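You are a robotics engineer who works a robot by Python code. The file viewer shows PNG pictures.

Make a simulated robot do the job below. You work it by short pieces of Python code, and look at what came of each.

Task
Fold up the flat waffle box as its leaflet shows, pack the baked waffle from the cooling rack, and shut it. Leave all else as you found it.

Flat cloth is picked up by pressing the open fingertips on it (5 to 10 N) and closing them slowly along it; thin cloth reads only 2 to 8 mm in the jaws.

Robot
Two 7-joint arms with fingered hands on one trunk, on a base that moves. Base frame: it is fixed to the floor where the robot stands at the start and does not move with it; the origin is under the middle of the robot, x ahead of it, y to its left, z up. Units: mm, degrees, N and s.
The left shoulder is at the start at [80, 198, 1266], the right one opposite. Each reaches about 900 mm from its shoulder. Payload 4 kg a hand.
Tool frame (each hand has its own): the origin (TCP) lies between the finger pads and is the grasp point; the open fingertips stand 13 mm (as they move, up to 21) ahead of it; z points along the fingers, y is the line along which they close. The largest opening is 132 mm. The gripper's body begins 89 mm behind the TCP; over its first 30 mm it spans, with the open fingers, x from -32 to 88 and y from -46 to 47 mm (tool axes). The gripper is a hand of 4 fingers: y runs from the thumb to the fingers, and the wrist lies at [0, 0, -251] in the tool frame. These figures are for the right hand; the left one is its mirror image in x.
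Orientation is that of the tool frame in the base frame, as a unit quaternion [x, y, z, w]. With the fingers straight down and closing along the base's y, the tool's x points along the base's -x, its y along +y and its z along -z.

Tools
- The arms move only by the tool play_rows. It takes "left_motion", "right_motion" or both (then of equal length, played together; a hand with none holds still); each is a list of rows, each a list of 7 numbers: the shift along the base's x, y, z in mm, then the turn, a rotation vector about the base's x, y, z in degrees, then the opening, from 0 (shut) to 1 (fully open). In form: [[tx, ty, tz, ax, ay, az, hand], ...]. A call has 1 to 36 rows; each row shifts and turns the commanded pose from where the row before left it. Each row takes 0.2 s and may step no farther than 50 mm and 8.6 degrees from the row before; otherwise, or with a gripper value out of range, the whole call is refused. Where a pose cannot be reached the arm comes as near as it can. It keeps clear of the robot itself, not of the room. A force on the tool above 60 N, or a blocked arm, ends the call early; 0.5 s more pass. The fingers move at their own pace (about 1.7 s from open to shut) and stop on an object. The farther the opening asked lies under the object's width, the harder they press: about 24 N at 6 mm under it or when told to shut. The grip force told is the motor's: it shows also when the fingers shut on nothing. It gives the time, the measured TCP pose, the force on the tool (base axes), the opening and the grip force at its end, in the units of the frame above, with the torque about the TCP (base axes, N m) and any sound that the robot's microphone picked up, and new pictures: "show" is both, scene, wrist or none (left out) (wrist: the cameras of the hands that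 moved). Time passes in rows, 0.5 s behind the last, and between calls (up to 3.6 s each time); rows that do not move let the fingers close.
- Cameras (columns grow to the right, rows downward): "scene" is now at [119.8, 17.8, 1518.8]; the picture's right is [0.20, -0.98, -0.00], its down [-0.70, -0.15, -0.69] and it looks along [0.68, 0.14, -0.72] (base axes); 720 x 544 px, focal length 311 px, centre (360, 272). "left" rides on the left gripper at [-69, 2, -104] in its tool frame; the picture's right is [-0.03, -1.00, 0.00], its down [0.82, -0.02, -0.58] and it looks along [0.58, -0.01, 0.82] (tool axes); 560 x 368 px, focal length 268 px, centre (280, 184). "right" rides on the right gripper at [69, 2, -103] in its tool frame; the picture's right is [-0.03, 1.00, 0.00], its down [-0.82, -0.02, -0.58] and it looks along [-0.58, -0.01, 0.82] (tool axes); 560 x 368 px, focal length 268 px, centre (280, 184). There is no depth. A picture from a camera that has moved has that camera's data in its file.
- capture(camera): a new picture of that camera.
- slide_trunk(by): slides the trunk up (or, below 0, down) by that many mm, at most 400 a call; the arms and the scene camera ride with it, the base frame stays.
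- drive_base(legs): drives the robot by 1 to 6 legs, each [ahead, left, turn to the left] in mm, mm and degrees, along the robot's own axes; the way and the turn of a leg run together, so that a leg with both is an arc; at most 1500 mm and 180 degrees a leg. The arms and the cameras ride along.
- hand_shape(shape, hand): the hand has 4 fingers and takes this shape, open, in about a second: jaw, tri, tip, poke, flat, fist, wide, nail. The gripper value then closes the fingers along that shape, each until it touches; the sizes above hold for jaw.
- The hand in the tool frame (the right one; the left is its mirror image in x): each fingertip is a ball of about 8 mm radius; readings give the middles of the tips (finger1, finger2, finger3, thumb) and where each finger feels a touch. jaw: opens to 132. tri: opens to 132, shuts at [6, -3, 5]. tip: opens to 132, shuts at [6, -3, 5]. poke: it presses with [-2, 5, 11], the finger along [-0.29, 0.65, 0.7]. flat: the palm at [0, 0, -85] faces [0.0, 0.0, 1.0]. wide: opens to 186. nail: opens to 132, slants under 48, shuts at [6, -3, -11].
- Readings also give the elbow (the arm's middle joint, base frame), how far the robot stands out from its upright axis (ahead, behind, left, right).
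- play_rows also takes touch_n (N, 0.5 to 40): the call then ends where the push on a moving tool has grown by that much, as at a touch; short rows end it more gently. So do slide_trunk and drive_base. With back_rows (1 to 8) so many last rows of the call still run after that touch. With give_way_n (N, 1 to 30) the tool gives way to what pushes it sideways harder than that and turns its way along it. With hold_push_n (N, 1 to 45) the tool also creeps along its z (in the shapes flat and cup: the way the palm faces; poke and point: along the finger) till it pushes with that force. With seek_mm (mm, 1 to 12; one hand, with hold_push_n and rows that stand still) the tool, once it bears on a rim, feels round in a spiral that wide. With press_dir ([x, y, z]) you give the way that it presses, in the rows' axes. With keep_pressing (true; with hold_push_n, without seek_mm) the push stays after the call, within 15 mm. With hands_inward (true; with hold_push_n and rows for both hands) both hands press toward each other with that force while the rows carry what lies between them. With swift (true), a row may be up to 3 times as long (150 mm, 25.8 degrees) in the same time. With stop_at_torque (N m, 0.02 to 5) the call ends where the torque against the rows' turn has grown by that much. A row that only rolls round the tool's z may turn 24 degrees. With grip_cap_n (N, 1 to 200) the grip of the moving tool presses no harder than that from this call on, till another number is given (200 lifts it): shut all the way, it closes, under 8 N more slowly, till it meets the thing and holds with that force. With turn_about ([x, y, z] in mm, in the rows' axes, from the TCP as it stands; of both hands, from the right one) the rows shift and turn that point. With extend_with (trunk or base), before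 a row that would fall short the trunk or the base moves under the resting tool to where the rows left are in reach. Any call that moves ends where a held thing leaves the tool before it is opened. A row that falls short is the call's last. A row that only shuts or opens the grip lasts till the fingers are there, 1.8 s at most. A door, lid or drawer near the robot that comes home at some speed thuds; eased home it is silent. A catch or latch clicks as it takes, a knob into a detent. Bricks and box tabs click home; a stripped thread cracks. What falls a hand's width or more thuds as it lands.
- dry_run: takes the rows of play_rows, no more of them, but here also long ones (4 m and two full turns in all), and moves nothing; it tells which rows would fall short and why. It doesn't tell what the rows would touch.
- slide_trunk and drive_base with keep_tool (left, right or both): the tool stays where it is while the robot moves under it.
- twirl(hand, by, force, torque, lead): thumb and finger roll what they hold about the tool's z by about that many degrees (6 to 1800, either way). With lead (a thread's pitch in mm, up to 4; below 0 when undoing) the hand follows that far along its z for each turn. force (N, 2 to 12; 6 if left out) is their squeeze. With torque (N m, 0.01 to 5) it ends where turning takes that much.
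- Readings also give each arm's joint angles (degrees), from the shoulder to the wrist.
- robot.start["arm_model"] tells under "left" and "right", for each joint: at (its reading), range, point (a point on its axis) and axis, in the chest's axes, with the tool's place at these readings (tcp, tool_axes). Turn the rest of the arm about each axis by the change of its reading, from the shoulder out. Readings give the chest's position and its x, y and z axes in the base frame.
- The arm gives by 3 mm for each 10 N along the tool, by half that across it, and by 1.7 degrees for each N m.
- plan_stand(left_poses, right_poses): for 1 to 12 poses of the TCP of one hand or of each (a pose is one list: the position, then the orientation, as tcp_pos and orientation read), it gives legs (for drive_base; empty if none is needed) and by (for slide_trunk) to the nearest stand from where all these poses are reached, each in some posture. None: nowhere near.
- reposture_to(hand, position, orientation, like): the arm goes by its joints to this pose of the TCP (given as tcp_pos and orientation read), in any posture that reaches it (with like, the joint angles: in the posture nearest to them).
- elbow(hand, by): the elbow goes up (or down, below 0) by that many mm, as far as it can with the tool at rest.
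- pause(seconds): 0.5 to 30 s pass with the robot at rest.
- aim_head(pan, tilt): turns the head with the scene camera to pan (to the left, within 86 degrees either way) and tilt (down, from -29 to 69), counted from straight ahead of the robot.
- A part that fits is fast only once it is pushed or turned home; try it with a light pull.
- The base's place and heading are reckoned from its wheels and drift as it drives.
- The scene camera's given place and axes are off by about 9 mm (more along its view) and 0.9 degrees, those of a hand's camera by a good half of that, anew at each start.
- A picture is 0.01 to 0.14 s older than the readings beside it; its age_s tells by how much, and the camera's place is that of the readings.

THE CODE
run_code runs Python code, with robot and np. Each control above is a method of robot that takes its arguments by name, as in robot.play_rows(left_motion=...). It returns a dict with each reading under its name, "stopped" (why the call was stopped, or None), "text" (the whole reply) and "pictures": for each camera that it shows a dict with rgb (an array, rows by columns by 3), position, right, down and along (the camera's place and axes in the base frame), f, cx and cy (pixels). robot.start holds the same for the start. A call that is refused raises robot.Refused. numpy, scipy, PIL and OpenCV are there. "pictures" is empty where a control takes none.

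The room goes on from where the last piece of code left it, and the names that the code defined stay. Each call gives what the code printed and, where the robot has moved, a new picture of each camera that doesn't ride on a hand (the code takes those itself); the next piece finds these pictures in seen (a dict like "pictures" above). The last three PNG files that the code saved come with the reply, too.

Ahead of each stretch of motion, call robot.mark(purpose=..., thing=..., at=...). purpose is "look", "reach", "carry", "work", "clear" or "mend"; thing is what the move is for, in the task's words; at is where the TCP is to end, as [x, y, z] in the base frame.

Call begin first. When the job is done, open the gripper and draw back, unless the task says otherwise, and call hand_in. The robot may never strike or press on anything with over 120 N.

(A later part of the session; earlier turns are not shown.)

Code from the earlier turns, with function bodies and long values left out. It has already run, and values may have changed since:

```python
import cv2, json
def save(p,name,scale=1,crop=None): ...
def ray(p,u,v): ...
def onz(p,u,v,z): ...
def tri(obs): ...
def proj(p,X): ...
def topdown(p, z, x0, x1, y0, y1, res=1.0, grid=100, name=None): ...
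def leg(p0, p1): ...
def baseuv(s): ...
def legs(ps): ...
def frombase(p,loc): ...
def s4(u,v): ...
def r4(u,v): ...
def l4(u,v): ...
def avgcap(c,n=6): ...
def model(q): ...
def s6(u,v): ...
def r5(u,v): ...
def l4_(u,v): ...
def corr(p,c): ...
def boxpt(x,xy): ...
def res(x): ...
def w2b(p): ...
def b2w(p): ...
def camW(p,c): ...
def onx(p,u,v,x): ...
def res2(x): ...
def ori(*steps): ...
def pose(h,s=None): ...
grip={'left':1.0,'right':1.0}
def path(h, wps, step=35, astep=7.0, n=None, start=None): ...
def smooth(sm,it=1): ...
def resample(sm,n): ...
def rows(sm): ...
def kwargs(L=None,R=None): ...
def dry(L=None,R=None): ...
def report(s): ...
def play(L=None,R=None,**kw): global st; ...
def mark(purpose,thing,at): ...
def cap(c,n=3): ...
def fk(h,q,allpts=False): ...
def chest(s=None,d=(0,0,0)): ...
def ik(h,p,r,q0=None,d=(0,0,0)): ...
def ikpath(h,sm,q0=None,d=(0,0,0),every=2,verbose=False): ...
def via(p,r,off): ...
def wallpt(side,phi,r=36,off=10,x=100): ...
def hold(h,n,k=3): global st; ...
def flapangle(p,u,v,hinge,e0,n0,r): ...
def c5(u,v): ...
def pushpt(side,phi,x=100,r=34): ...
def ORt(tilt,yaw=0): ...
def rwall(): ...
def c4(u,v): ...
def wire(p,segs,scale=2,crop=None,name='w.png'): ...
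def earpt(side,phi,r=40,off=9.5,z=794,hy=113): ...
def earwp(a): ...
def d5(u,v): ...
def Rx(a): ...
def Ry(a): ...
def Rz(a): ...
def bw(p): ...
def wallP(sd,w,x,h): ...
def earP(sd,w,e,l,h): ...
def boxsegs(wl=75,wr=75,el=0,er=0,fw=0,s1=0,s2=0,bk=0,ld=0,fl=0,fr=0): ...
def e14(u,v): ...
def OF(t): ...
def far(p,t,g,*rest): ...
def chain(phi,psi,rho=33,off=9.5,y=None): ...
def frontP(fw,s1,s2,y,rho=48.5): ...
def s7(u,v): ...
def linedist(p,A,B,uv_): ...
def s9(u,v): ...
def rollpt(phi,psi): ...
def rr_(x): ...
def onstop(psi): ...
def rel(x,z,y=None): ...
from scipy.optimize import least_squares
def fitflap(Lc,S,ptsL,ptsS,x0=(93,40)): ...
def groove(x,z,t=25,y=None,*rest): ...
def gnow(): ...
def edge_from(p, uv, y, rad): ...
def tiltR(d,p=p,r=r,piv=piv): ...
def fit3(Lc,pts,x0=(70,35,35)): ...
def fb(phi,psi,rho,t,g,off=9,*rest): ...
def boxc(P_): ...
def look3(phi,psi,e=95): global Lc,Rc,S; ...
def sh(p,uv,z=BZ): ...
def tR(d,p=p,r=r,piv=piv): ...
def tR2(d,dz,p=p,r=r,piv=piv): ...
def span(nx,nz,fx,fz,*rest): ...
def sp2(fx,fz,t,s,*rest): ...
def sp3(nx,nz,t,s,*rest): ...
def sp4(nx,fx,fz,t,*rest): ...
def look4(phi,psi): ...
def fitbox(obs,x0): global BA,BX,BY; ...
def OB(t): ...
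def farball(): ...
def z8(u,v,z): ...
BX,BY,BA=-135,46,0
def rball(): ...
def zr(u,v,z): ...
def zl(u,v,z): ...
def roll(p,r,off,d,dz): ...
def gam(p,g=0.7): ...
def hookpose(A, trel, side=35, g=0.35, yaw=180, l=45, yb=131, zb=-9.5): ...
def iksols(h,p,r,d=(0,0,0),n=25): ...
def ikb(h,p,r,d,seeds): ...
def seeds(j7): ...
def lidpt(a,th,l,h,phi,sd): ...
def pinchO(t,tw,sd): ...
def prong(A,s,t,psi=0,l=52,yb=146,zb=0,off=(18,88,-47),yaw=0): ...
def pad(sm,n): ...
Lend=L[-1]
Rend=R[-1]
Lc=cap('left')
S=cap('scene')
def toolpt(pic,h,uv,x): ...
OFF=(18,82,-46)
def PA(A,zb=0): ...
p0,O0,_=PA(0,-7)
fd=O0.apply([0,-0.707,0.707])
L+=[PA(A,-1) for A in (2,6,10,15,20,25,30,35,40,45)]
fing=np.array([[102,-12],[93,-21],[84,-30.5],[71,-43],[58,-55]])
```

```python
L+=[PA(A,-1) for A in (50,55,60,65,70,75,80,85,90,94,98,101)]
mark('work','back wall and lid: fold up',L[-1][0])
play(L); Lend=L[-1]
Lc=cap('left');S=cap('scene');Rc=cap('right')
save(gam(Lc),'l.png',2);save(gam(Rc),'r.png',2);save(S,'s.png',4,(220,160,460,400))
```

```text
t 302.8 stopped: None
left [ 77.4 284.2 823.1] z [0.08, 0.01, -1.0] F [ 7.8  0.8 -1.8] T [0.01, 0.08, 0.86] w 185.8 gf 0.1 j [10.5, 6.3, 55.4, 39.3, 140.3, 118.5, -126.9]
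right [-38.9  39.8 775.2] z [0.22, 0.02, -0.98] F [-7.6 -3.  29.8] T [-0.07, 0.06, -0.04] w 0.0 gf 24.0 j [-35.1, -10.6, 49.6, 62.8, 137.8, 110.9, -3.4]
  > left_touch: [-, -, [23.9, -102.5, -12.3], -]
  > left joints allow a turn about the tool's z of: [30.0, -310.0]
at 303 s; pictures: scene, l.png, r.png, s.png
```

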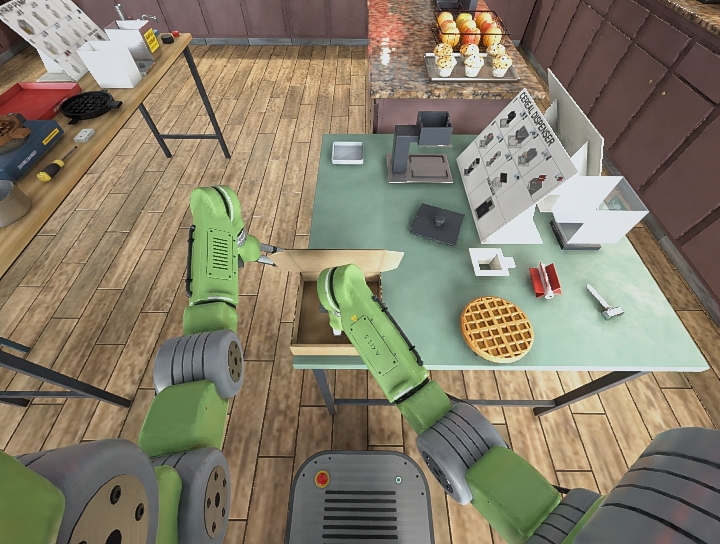

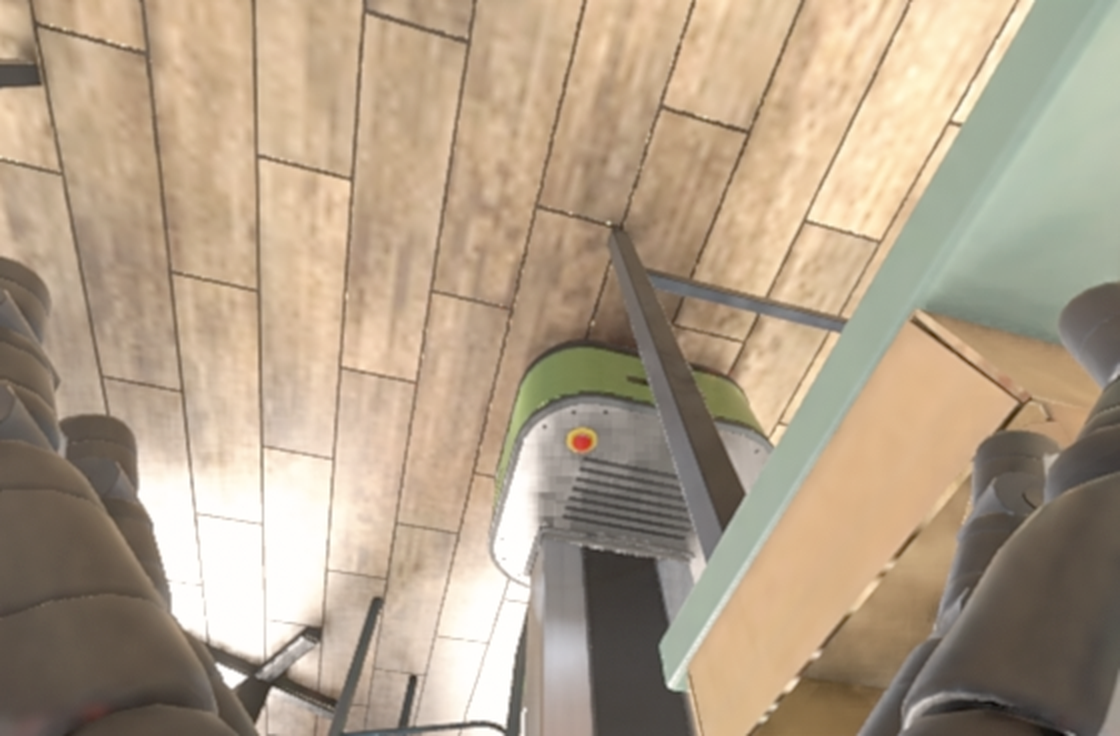

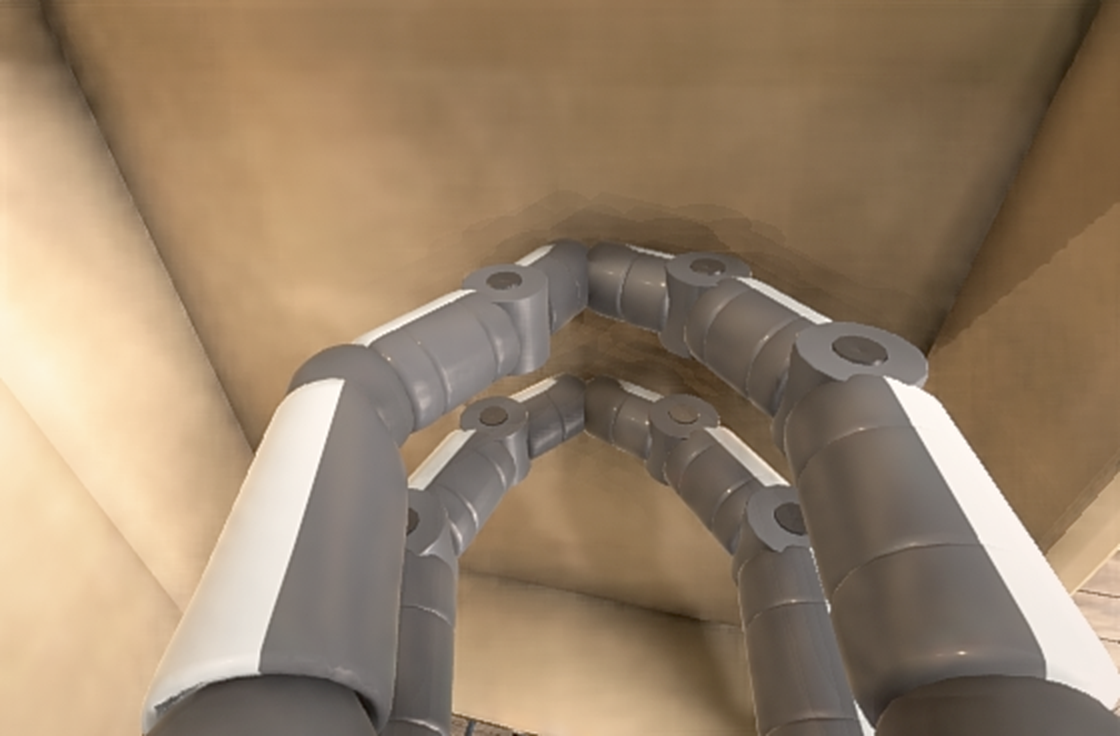

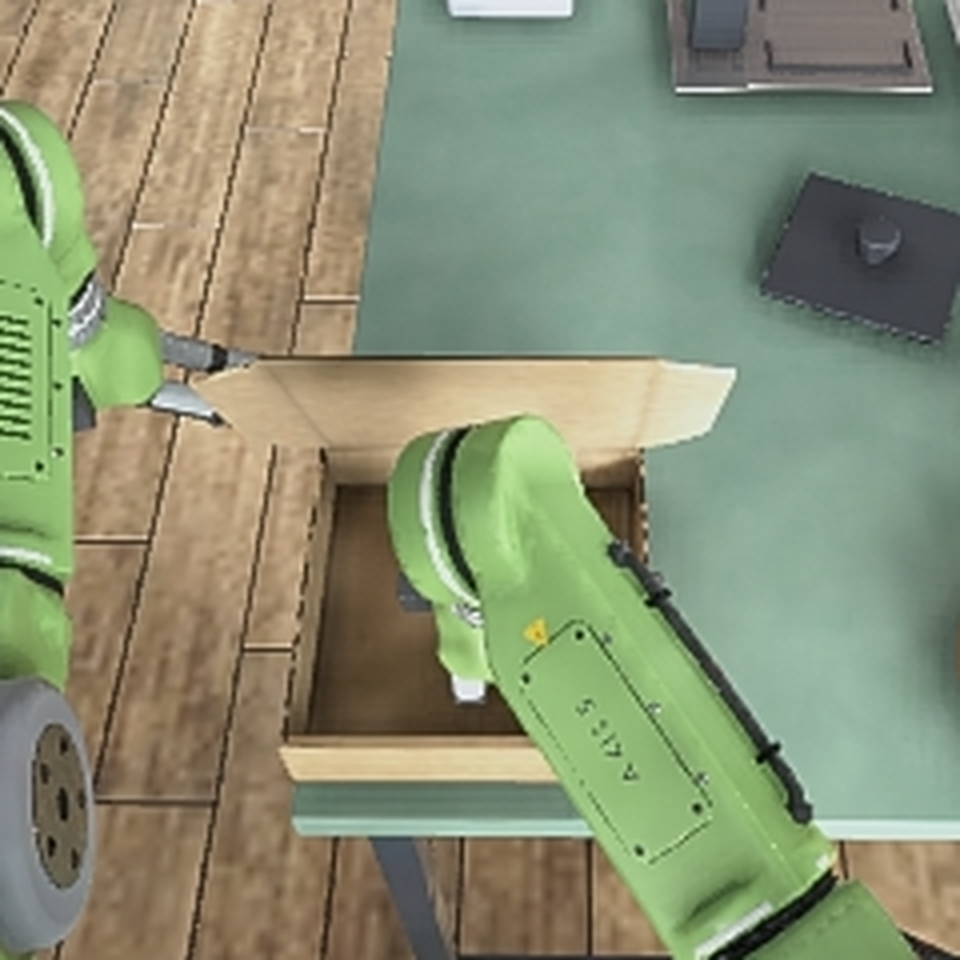

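```python
def fitlid(S,pts,a=90):
    def res(v):
        r=[]
        for (l,h,sd),uv in pts: r+=list(proj(S,lidpt(a,v[0],l,h,v[1] if sd>0 else v[2],sd))-np.array(uv))
        return r+[0.002*v[1],0.002*v[2]]
    o=least_squares(res,[85,5,5]); print(o.x.round(1),np.round(o.fun,1)); return o.x
c=lambda u,v:(220+u/4,160+v/4)
x=fitlid(S,[((203.4,0,1),c(262,359)),((203.4,0,-1),c(660,360)),((178,43,-1),c(737,369)),((178,43,1),c(193,382))])
wire(S,boxsegs(90,90,90,90,90,90,90,90,90-x[0],x[1],x[2]),4,(220,160,460,400),'s.png')
topdown(S,800,-180,100,-480,-200,res=0.35,grid=50,name='l.png')
print(farball())
```

```text
[67.2  8.8 -5.8] [ 0.4 -0.3  1.6  0.5  1.4 -0.2  0.3 -0.   0.  -0. ]
[[189.9 334.   74.7]
 [154.6 325.7  71.2]
 [202.8 126.4  73.9]
 [238.2 136.6  77.6]]
at 303 s; pictures: s.png, l.png
```

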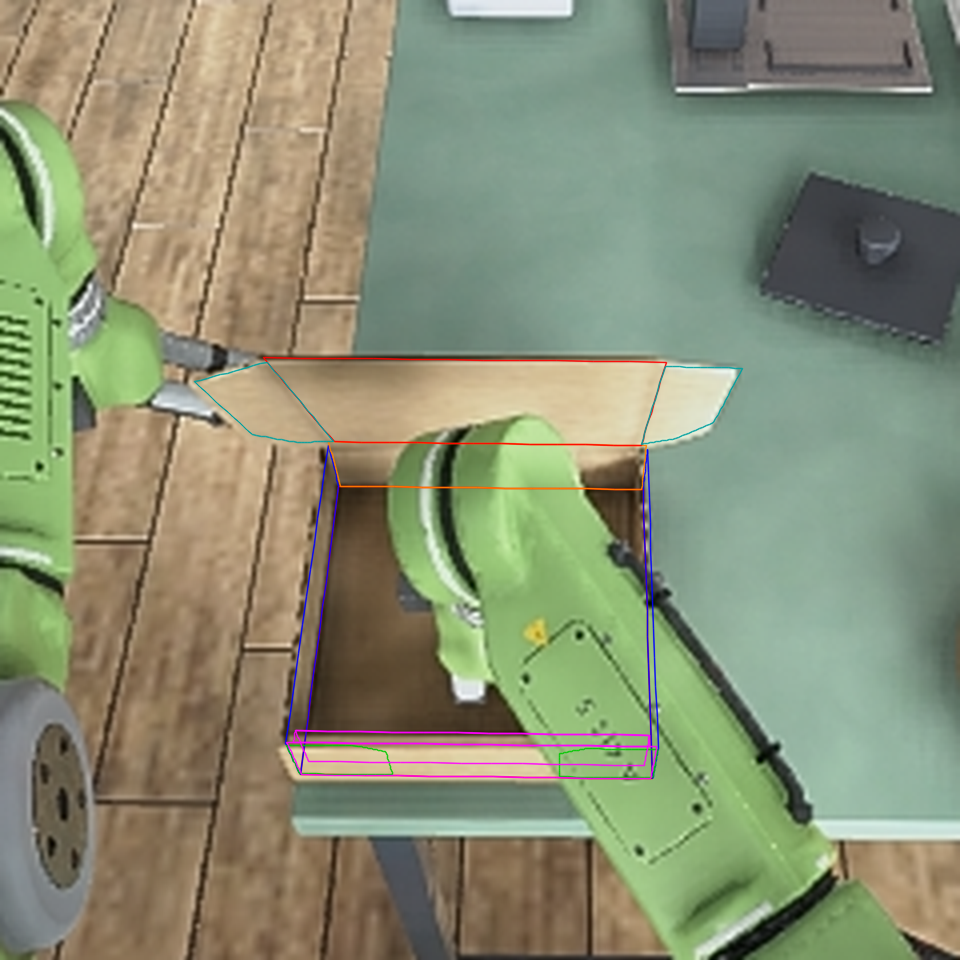

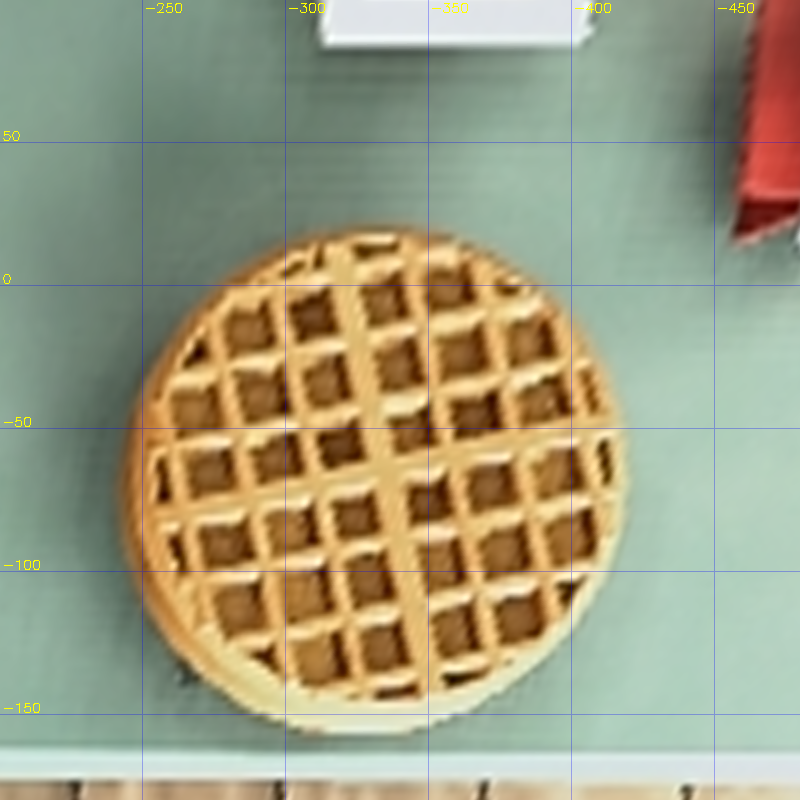

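```python
st=robot.pause(seconds=6); report(st)
p0_=robot.start['pictures']['scene']
uv=proj(p0_,w2b([-55,-340,800])); print(uv)
u,v=int(uv[0]),int(uv[1])
save(p0_,'l.png',7,(max(0,u-60),max(0,v-50),u+60,v+50))
S=cap('scene'); save(S,'s.png',8,(445,285,550,375))
```

```text
t 308.8 stopped: None
left [ 77.1 284.  823.1] z [0.08, 0.01, -1.0] F [ 7.3  0.1 -1.3] T [-0.01, 0.08, 0.77] w 185.8 gf 0.1 j [10.6, 6.3, 55.4, 39.3, 140.3, 118.6, -127.1]
right [-38.9  39.9 775.2] z [0.22, 0.02, -0.98] F [-8.  -3.1 29.3] T [-0.09, 0.05, 0.01] w 0.0 gf 24.4 j [-35.1, -10.5, 49.6, 62.8, 137.9, 110.9, -3.4]
  > left_mean force: [1.83, 7.77, -0.03]
  > left_touch: [-, -, [24.4, -102.5, -11.0], -]
  > right_mean force: [0.17, -7.48, 28.68]
[455.6 248. ]
at 309 s; pictures: scene, l.png, s.png
```

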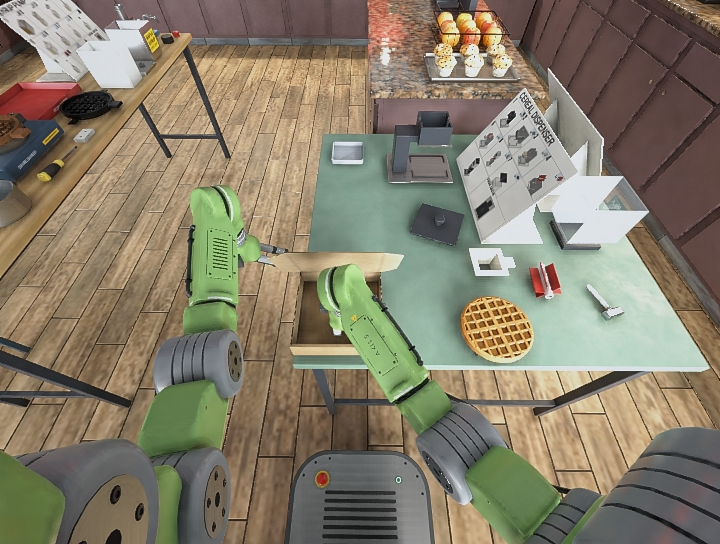

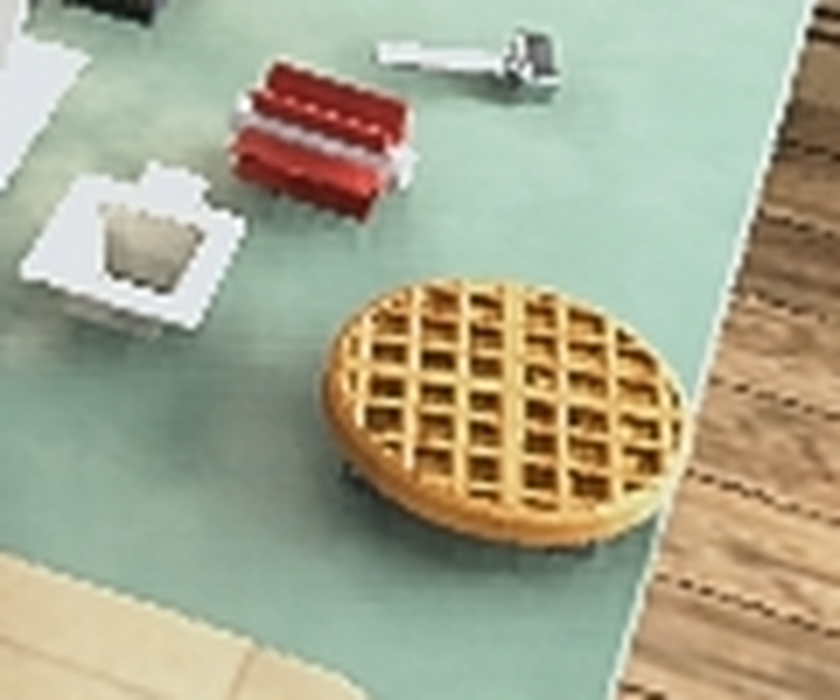

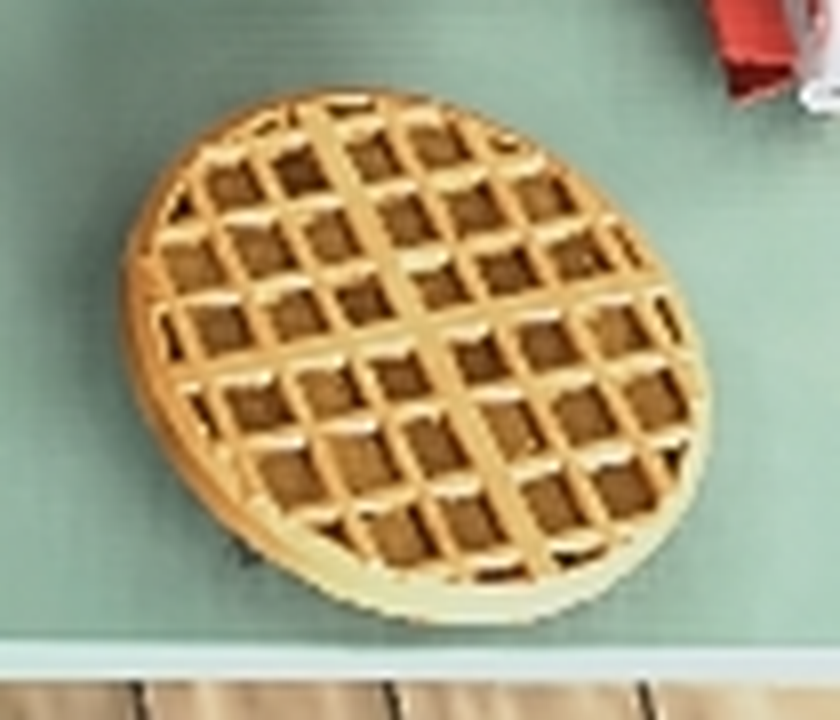

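```python
Lw=np.array([95,215,1075.])
L=[PA(A,-1) for A in (101,98,95,92,88,84,80,76)]
pe,Oe,_=L[-1]
L2=path('left',[(pe+[4,32,28],Oe,0.85,22),(np.array([105,310,960]),ori(('z',50),('y',-5)),0.5,30),(np.array([100,275,1055]),ori(('z',80),('y',-5)),0.35,30),(Lw,OB(6),0.35,24)],start=L[-1][:2])
L=L+smooth(L2,2)[1:]
Rw=np.array([-55,-335,872.])
R=[Rend]*5+path('right',[(Rend[0]+[0,0,15],None,0.0,5),(Rend[0]+[-5,-15,115],OB(6),0.0,32),(np.array([-52,-180,905]),OF(0),0.55,40),(Rw,OF(0),1.0,32)],start=Rend[:2])
R=R[:9]+smooth(R[8:],2)[1:]
n=max(len(L),len(R)); print(len(L),len(R)); L=pad(L,n);R=pad(R,n)
for a in R: print(boxc(a[0]),round(a[2],2))
dry(L,R)
```

```text
24 24
[ 78.4 -16.4   2. ] 0.0
[ 78.4 -16.4   2. ] 0.0
[ 78.4 -16.4   2. ] 0.0
[ 78.4 -16.4   2. ] 0.0
[ 78.4 -16.4   2. ] 0.0
[ 78.4 -16.4   2. ] 0.0
[ 78.4 -16.4   7. ] 0.0
[ 78.4 -16.4  12. ] 0.0
[ 78.4 -16.4  17. ] 0.0
[ 77.2 -20.1  42. ] 0.0
[ 76.  -23.9  67. ] 0.0
[ 74.8 -29.5  90.7] 0.0
[ 74.  -42.7 109.3] 0.0
[ 73.5 -67.1 120.1] 0.09
[ 73.3 -99.1 125.8] 0.18
[  73.2 -133.   130.2] 0.28
[  73.1 -166.8  134.7] 0.37
[  73.  -200.5  138.4] 0.46
[  72.8 -233.4  139.4] 0.55
[  72.6 -265.3  136.2] 0.64
[  72.3 -296.5  130.3] 0.73
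[  72.1 -327.5  123.7] 0.82
[  71.8 -358.5  117.1] 0.91
[  71.5 -389.5  110.5] 1.0
every row is in reach
left fingertips at the last pose, as now bent (base frame): [[438.0, 53.0, 1078.0], [473.0, 43.0, 1077.0], [528.0, 238.0, 1097.0], [493.0, 247.0, 1098.0]]
right fingertips at the last pose, as now bent (base frame): [[991.0, -150.0, 868.0], [956.0, -140.0, 867.0], [959.0, -131.0, 866.0], [994.0, -142.0, 866.0]]
at 309 s; pictures: scene
```

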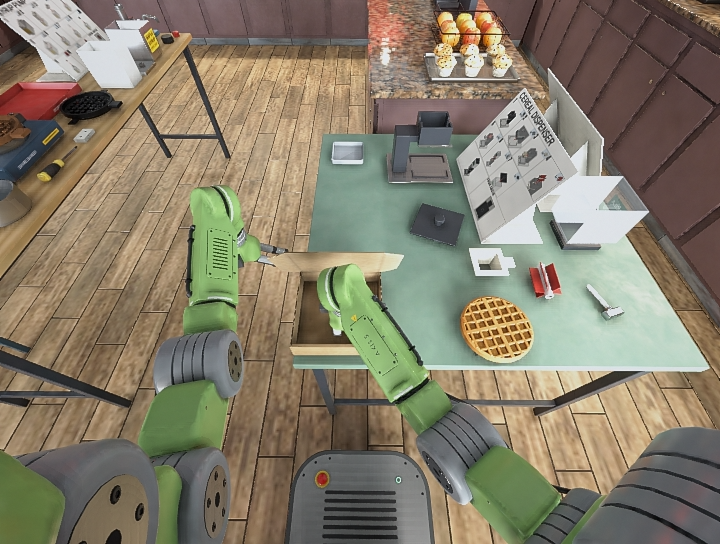

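```python
mark('reach','waffle (left hand lets go of the lid)',Rw)
play(L,R); Lend=L[-1]; Rend=R[-1]
if st['stopped'] is None:
    st=robot.hand_shape(shape='wide',hand='right'); grip['right']=1.0; report(st); print(st['right_fingertips'],st['left_fingertips'])
Lc=cap('left');S=cap('scene');Rc=cap('right')
save(gam(Lc),'l.png',2);save(gam(Rc,0.9),'r.png',2);save(S,'s.png',3,(200,140,560,400))
```

```text
t 314.8 stopped: None
left [  93.2  216.  1076.2] z [0.1, -0.0, -1.0] F [ 0.   0.2 -0.5] T [0.01, 0.01, 0.03] w 64.8 gf 0.1 j [2.8, 22.3, 83.1, 17.2, 110.5, 159.3, -72.7]
right [ -54.9 -335.3  871.3] z [-0.0, 0.01, -1.0] F [ 0.5 -0.8 -0.4] T [-0.02, -0.03, -0.02] w 131.4 gf 0.0 j [19.8, -21.7, 80.8, 49.9, 126.2, 140.4, -74.3]
  > left joints allow a turn about the tool's z of: [110.0, -240.0]
  > right joints allow a turn about the tool's z of: [260.0, -100.0]
t 315.6 stopped: None
left [  93.7  215.8 1075.9] z [0.1, -0.0, -1.0] F [0.  0.6 1. ] T [0.03, -0.0, -0.02] w 64.8 gf 0.1 j [2.8, 22.4, 83.0, 17.2, 110.5, 159.3, -72.7]
right [ -54.7 -335.3  870.9] z [-0.0, 0.01, -1.0] F [ 0.1 -0.2  0.9] T [-0.02, 0.01, 0.03] w 185.7 gf 0.1 j [19.8, -21.7, 80.8, 49.8, 126.2, 140.4, -74.3]
[[18.5, 101.6, -11.9], [-17.9, 100.8, -11.5], [-17.7, -102.5, -11.9], [18.9, -101.0, -14.4]] [[-18.2, 40.3, 5.0], [17.5, 39.9, 6.1], [17.8, -40.0, 5.7], [-17.6, -40.8, 5.2]]
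at 316 s; pictures: scene, l.png, r.png, s.png
```

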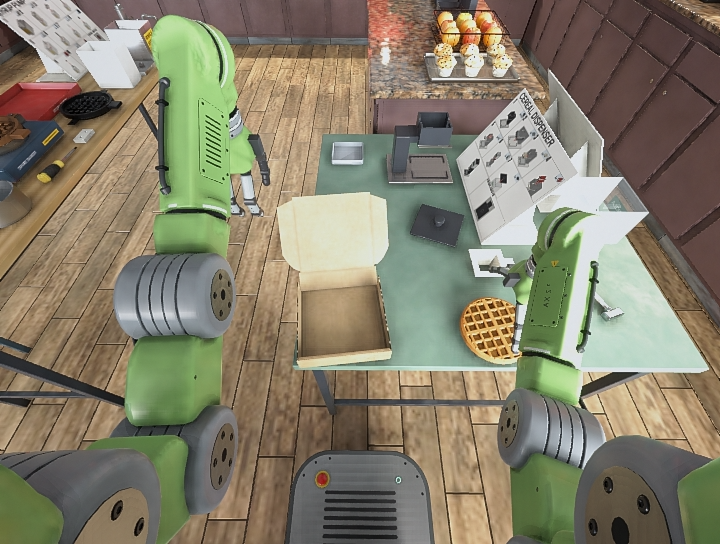

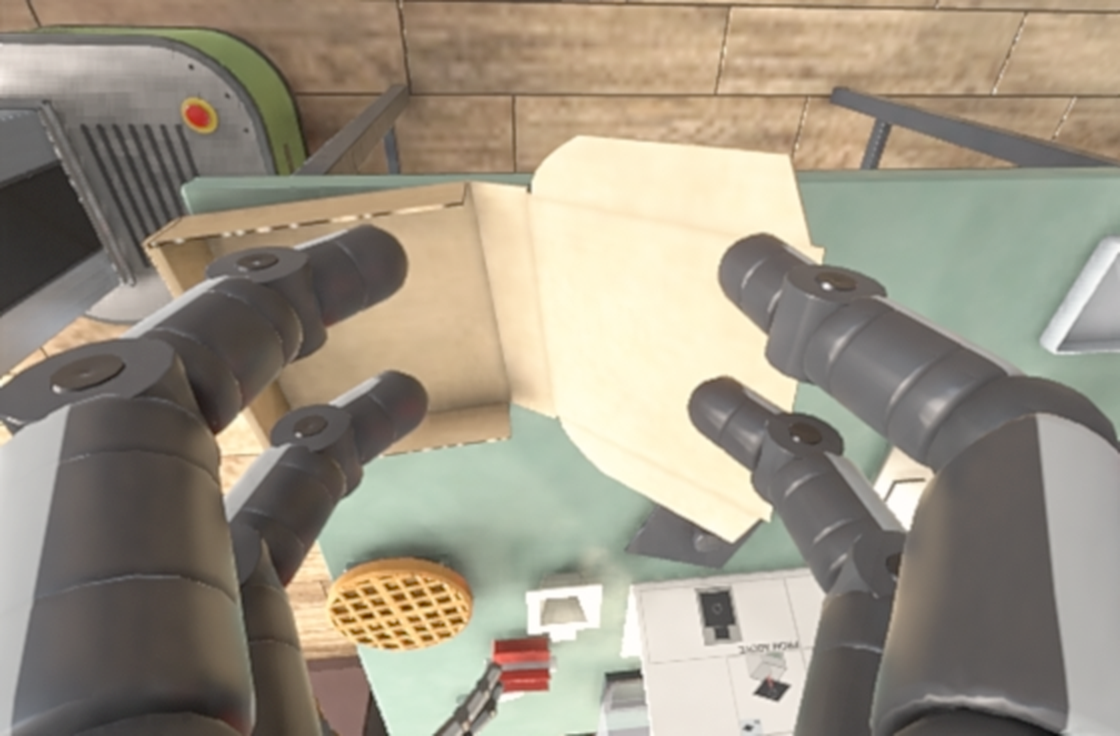

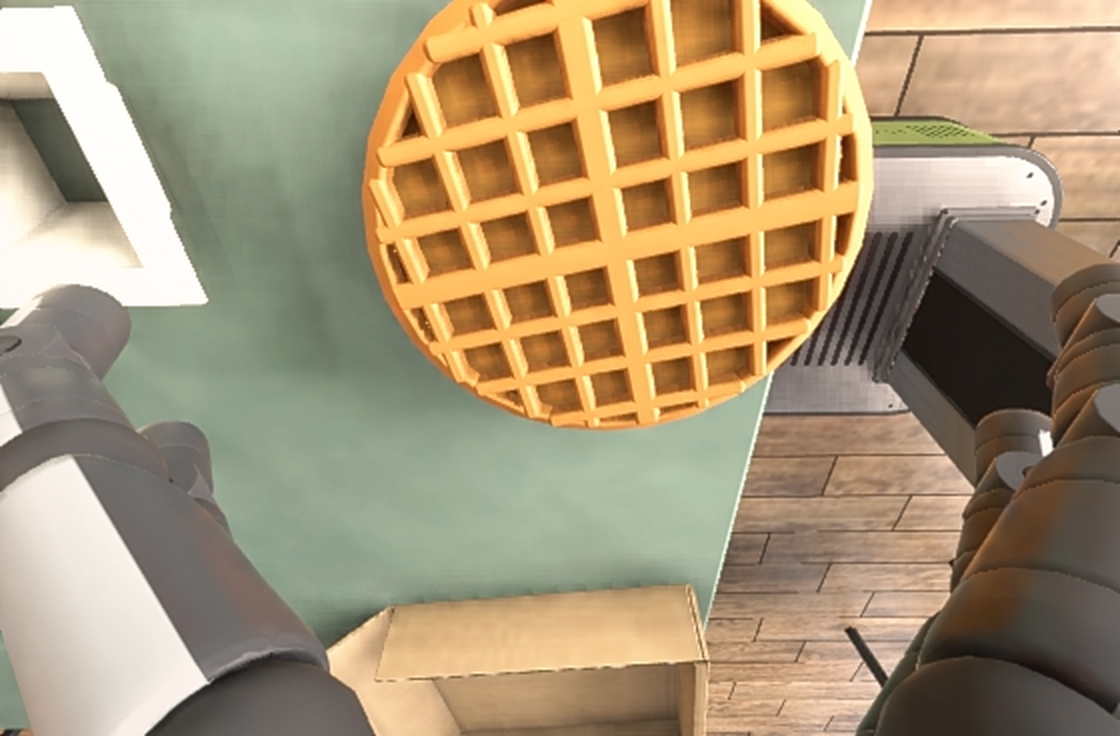

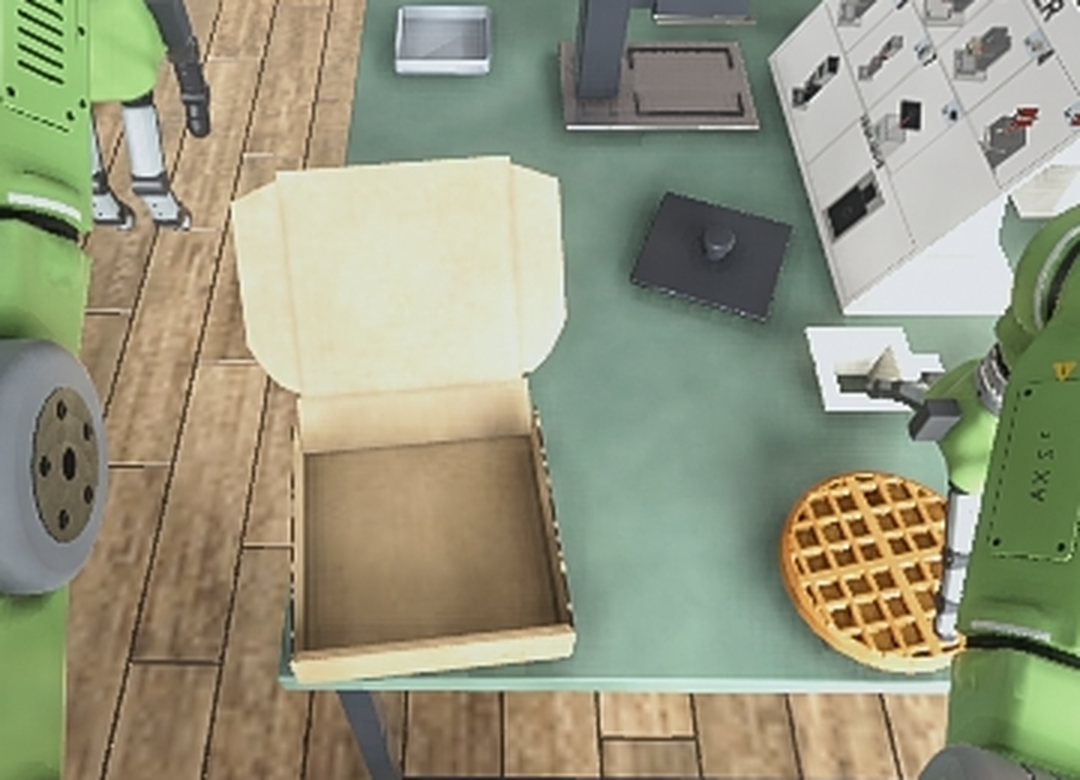

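```python
def cornerpt(a,sd): return bw(np.array([211,0,0])+Ry(-a)@np.array([54.6,sd*106,0]))
def fitall(obs,x0,pr=True):
    # obs: (pic, fn(a,th,fl,fr)->W point, uv, w)
    def res(v):
        global BX,BY,BA
        BX,BY,BA=v[:3]; r=[]
        for p_,fn,uv,w in obs: r+=list(w*(proj(p_,fn(*v[3:]))-np.array(uv)))
        return r+[0.01*(v[5]-x0[5]),0.01*(v[6]-x0[6])]
    o=least_squares(res,x0); res(o.x)
    if pr: print(o.x.round(1),np.round(o.fun,1))
    return o.x
B=lambda *p:(lambda *v: bw(p))
LP=lambda l,h,sd:(lambda a,th,fl,fr: lidpt(a,th,l,h,fl if sd>0 else fr,sd))
CP=lambda sd:(lambda a,*v: cornerpt(a,sd))
c=lambda u,v:(200+u/3,140+v/3); h2=lambda u,v:(u/2,v/2)
obs=[(S,LP(203.4,0,1),c(278,172),1),(S,LP(203.4,0,-1),c(509,156),1),(S,LP(178,43,1),c(232,205),1),(S,LP(178,43,-1),c(559,177),1),(S,CP(1),c(300,394),1),(S,CP(-1),c(528,376),1),
 (S,B(211,107,1),c(304,454),1),(S,B(211,-107,1),c(530,435),1),(S,B(-1,109,53),c(291,662),1),(S,B(-1,-109,53),c(577,633),1),
 (Lc,LP(178,43,1),h2(788,155),1),(Lc,LP(50,43,1),h2(580,135),1),(Lc,LP(203.4,0,1),h2(824,248),1),(Lc,B(211,109,0),h2(468,182),1),(Lc,B(-1,109,53),h2(144,245),1),(Lc,CP(1),h2(530,187),1),(Lc,CP(-1),h2(555,417),1),(Lc,LP(178,43,-1),h2(731,542),1),(Lc,LP(203.4,0,-1),h2(770,520),1),
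 (Rc,B(-1,-109,0),h2(692,585),1),(Rc,B(211,-109,0),h2(390,607),1),(Rc,B(211,-109,51),h2(375,680),1),(Rc,B(-1,-109,53),h2(709,660),1)]
X=fitall(obs,[BX,BY,5,45,135,0,0])
def segs(X): return boxsegs(90,90,90,90,90,90,90,X[3],180-X[3]-X[4],X[5],X[6])
wire(S,segs(X),3,(200,140,560,400),'s.png'); wire(Lc,segs(X),2,None,'l.png')
# waffle: centre of the cross, by three cameras
print(tri([(Rc,612/2,243/2),(S,200+893/3,140+562/3),(Lc,399/2,606/2)]))
```

```text
[-141.4   37.8    5.9   38.8  132.5    3.    -0.4] [ 0.  -0.1  1.3  0.1 -0.1 -0.   1.   1.7  0.2  1.4  0.1  1.2  0.2  0.7  1.2  0.6 -0.2 -0.1 -0.   0.1 -0.2 -1.5 -1.5 -1.8  1.9  0.3  0.9 -2.9  0.8 -3.3 -0.5
 -0.1  1.4 -0.7  0.1 -0.   0.   1.6 -0.2 -4.5  1.8 -4.2 -0.7 -3.5 -0.  -2.8  0.  -0. ]
(array([ -66.9, -331.4,  797.6]), [1.5, 5.0, 4.8])
at 316 s; pictures: s.png, l.png
```

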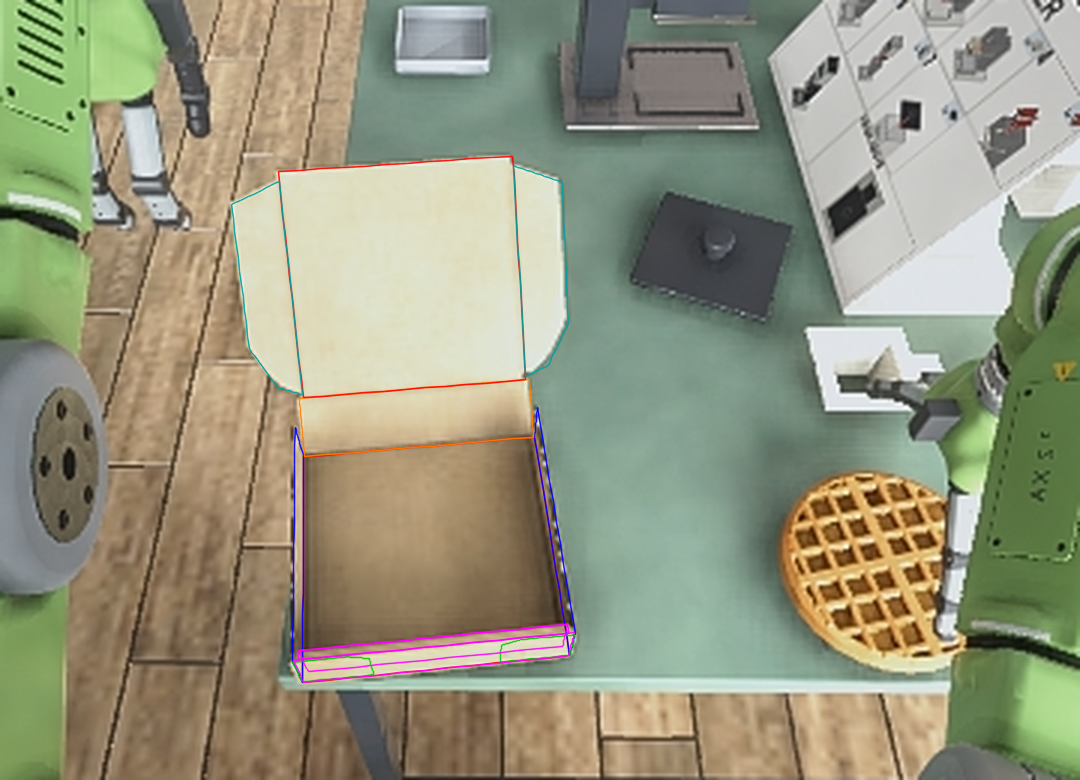

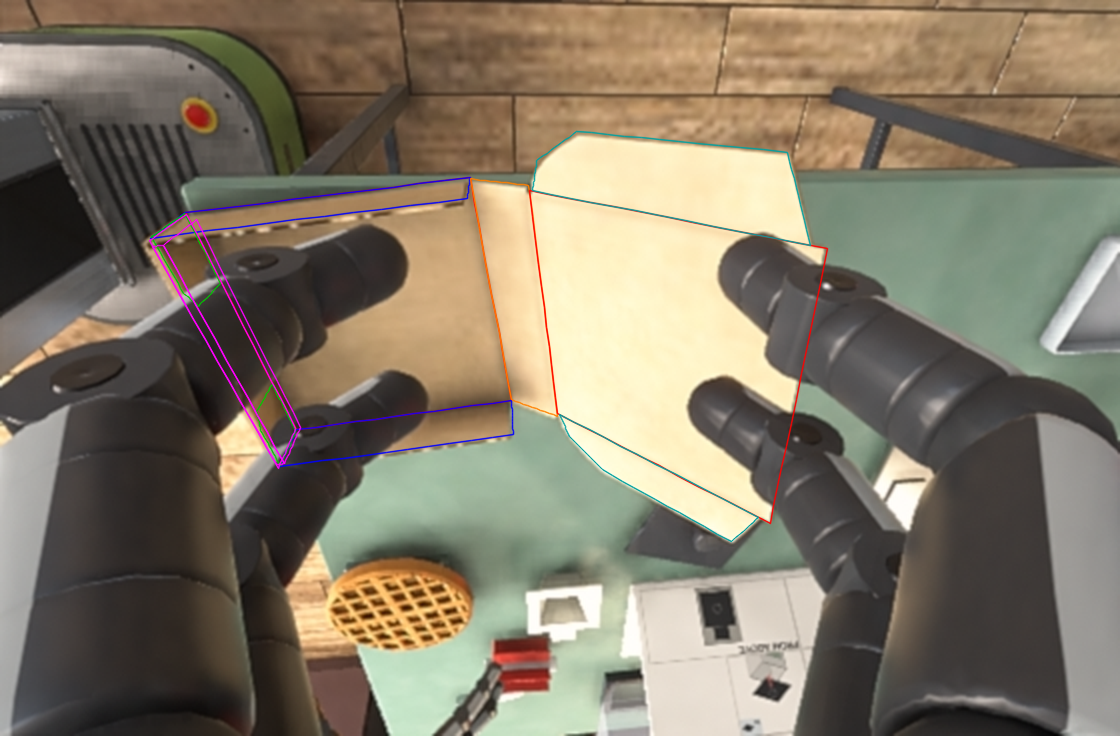

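```python
def wmask(p,box=None):
    hsv=cv2.cvtColor(p['rgb'].astype(np.uint8),cv2.COLOR_RGB2HSV)
    m=((hsv[...,0]>5)&(hsv[...,0]<30)&(hsv[...,1]>110)).astype(np.uint8)
    m=cv2.morphologyEx(m,cv2.MORPH_CLOSE,np.ones((5,5),np.uint8))
    cs,_=cv2.findContours(m,cv2.RETR_EXTERNAL,cv2.CHAIN_APPROX_NONE); return max(cs,key=cv2.contourArea)[:,0]
cr=wmask(Rc); cr=cr[cr[:,1]>2]
for z in (775,780,785,790,795,800):
    P_=np.array([onz(Rc,u+.5,v+.5,z)[:2] for u,v in cr])
    o=least_squares(lambda v:np.linalg.norm(P_-v[:2],axis=1)-v[2],[-65,-335,85],loss='soft_l1'); print(z,o.x.round(1),np.std(o.fun).round(2))
# grid pitch seen from both cameras tells the top's height
a=[(Rc,(575/2,5/2),(648/2,422/2)),]
for z in (790,795,800,805,810):
    print(z,'R cam: centre',onz(Rc,612/2,243/2,z).round(1),'rib span',np.linalg.norm(onz(Rc,398/2,297/2,z)-onz(Rc,853/2,197/2,z)).round(1),
      '| scene: centre',onz(S,200+893/3,140+562/3,z).round(1))
t1=topdown(Rc,798,-180,50,-450,-220,res=0.4,grid=50); t2=topdown(S,798,-180,50,-450,-220,res=0.4,grid=50); t3=topdown(Lc,798,-180,50,-450,-220,res=0.4,grid=50)
save(np.hstack([t1,t2,t3]),'s.png')
print(Rc['position'],S['position'])
```

```text
775 [ -67.6 -317.1   96.5] 1.94
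780 [ -67.2 -319.3   94.1] 1.89
785 [ -66.7 -321.4   91.7] 1.84
790 [ -66.3 -323.6   89.3] 1.79
795 [ -65.9 -325.8   86.9] 1.74
800 [ -65.4 -328.    84.5] 1.69
790 R cam: centre [ -67.  -326.7  790. ] rib span 170.2 | scene: centre [ -60.4 -340.1  790. ]
795 R cam: centre [ -66.5 -328.9  795. ] rib span 165.6 | scene: centre [ -62.7 -337.7  795. ]
800 R cam: centre [ -66.1 -331.   800. ] rib span 161.0 | scene: centre [ -65.  -335.3  800. ]
805 R cam: centre [ -65.6 -333.1  805. ] rib span 156.4 | scene: centre [ -67.3 -332.9  805. ]
810 R cam: centre [ -65.1 -335.2  810. ] rib span 151.9 | scene: centre [ -69.6 -330.5  810. ]
[ -49.9 -405.2  976. ] [-388.9    6.2 1505.8]
at 316 s; pictures: s.png
```

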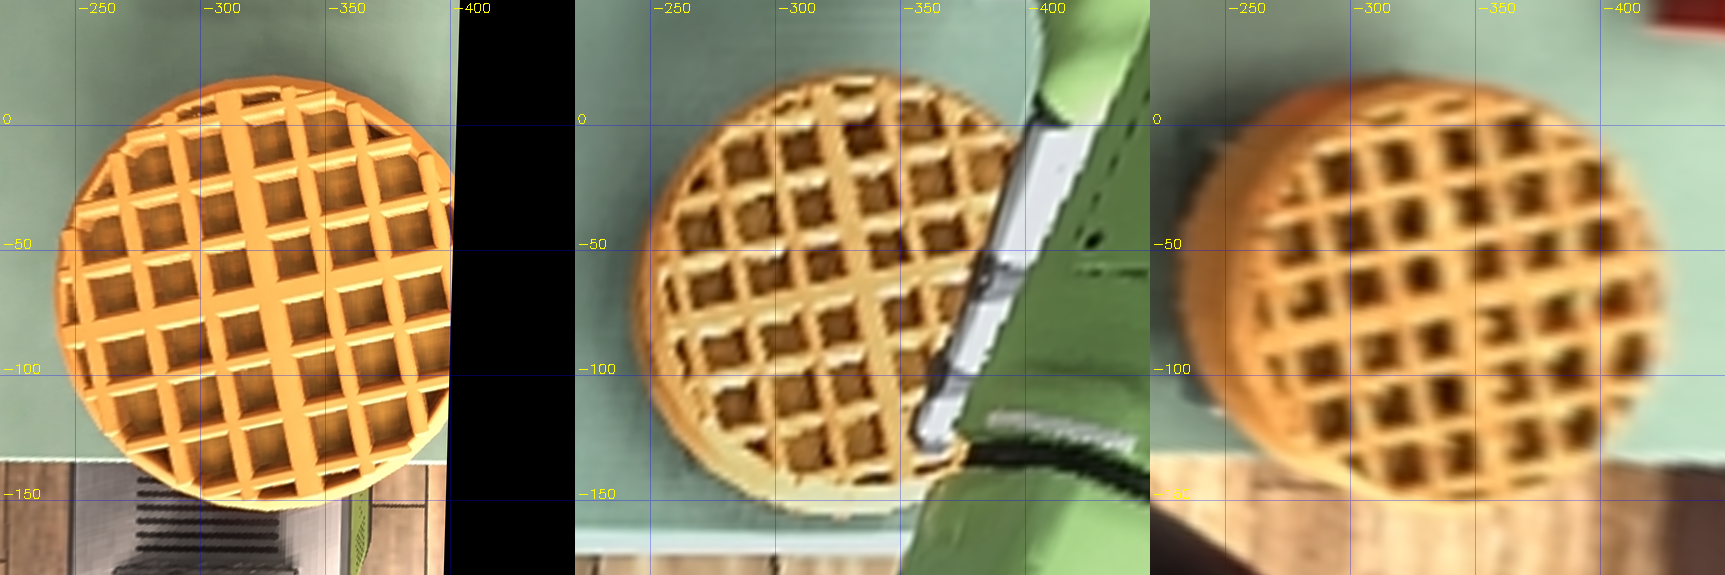

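```python
Rc1=Rc; tg=np.array([-66,-329,818.])
mark('reach','waffle',[-66,-329,798])
R=path('right',[(tg,OF(0),0.955,18)],start=Rend[:2])
play(R=R); Rend=R[-1]; print(st['right_fingertips'])
Rc=cap('right'); Lc=cap('left'); S=cap('scene'); save(gam(Rc,0.9),'r.png',2); save(Lc,'l.png',8,(140,255,290,350)); save(S,'s.png',8,(445,265,560,375))
```

```text
t 316.9 stopped: None
left [  93.6  215.9 1076. ] z [0.1, -0.0, -1.0] F [-0.2 -0.1  0.1] T [-0.02, -0.01, -0.01] w 64.8 gf 0.1 j [2.8, 22.4, 83.0, 17.2, 110.5, 159.3, -72.7]
right [ -65.2 -328.2  816.5] z [-0.01, 0.01, -1.0] F [ 0.3 -0.3 -0.3] T [0.03, -0.0, 0.0] w 176.5 gf 0.0 j [19.4, -23.3, 71.6, 55.6, 132.7, 131.1, -67.5]
  > right joints allow a turn about the tool's z of: [260.0, -110.0]
[[18.2, 95.3, -7.5], [-18.0, 95.6, -8.9], [-17.9, -96.8, -9.4], [18.8, -96.7, -10.9]]
at 317 s; pictures: scene, r.png, l.png, s.png
```

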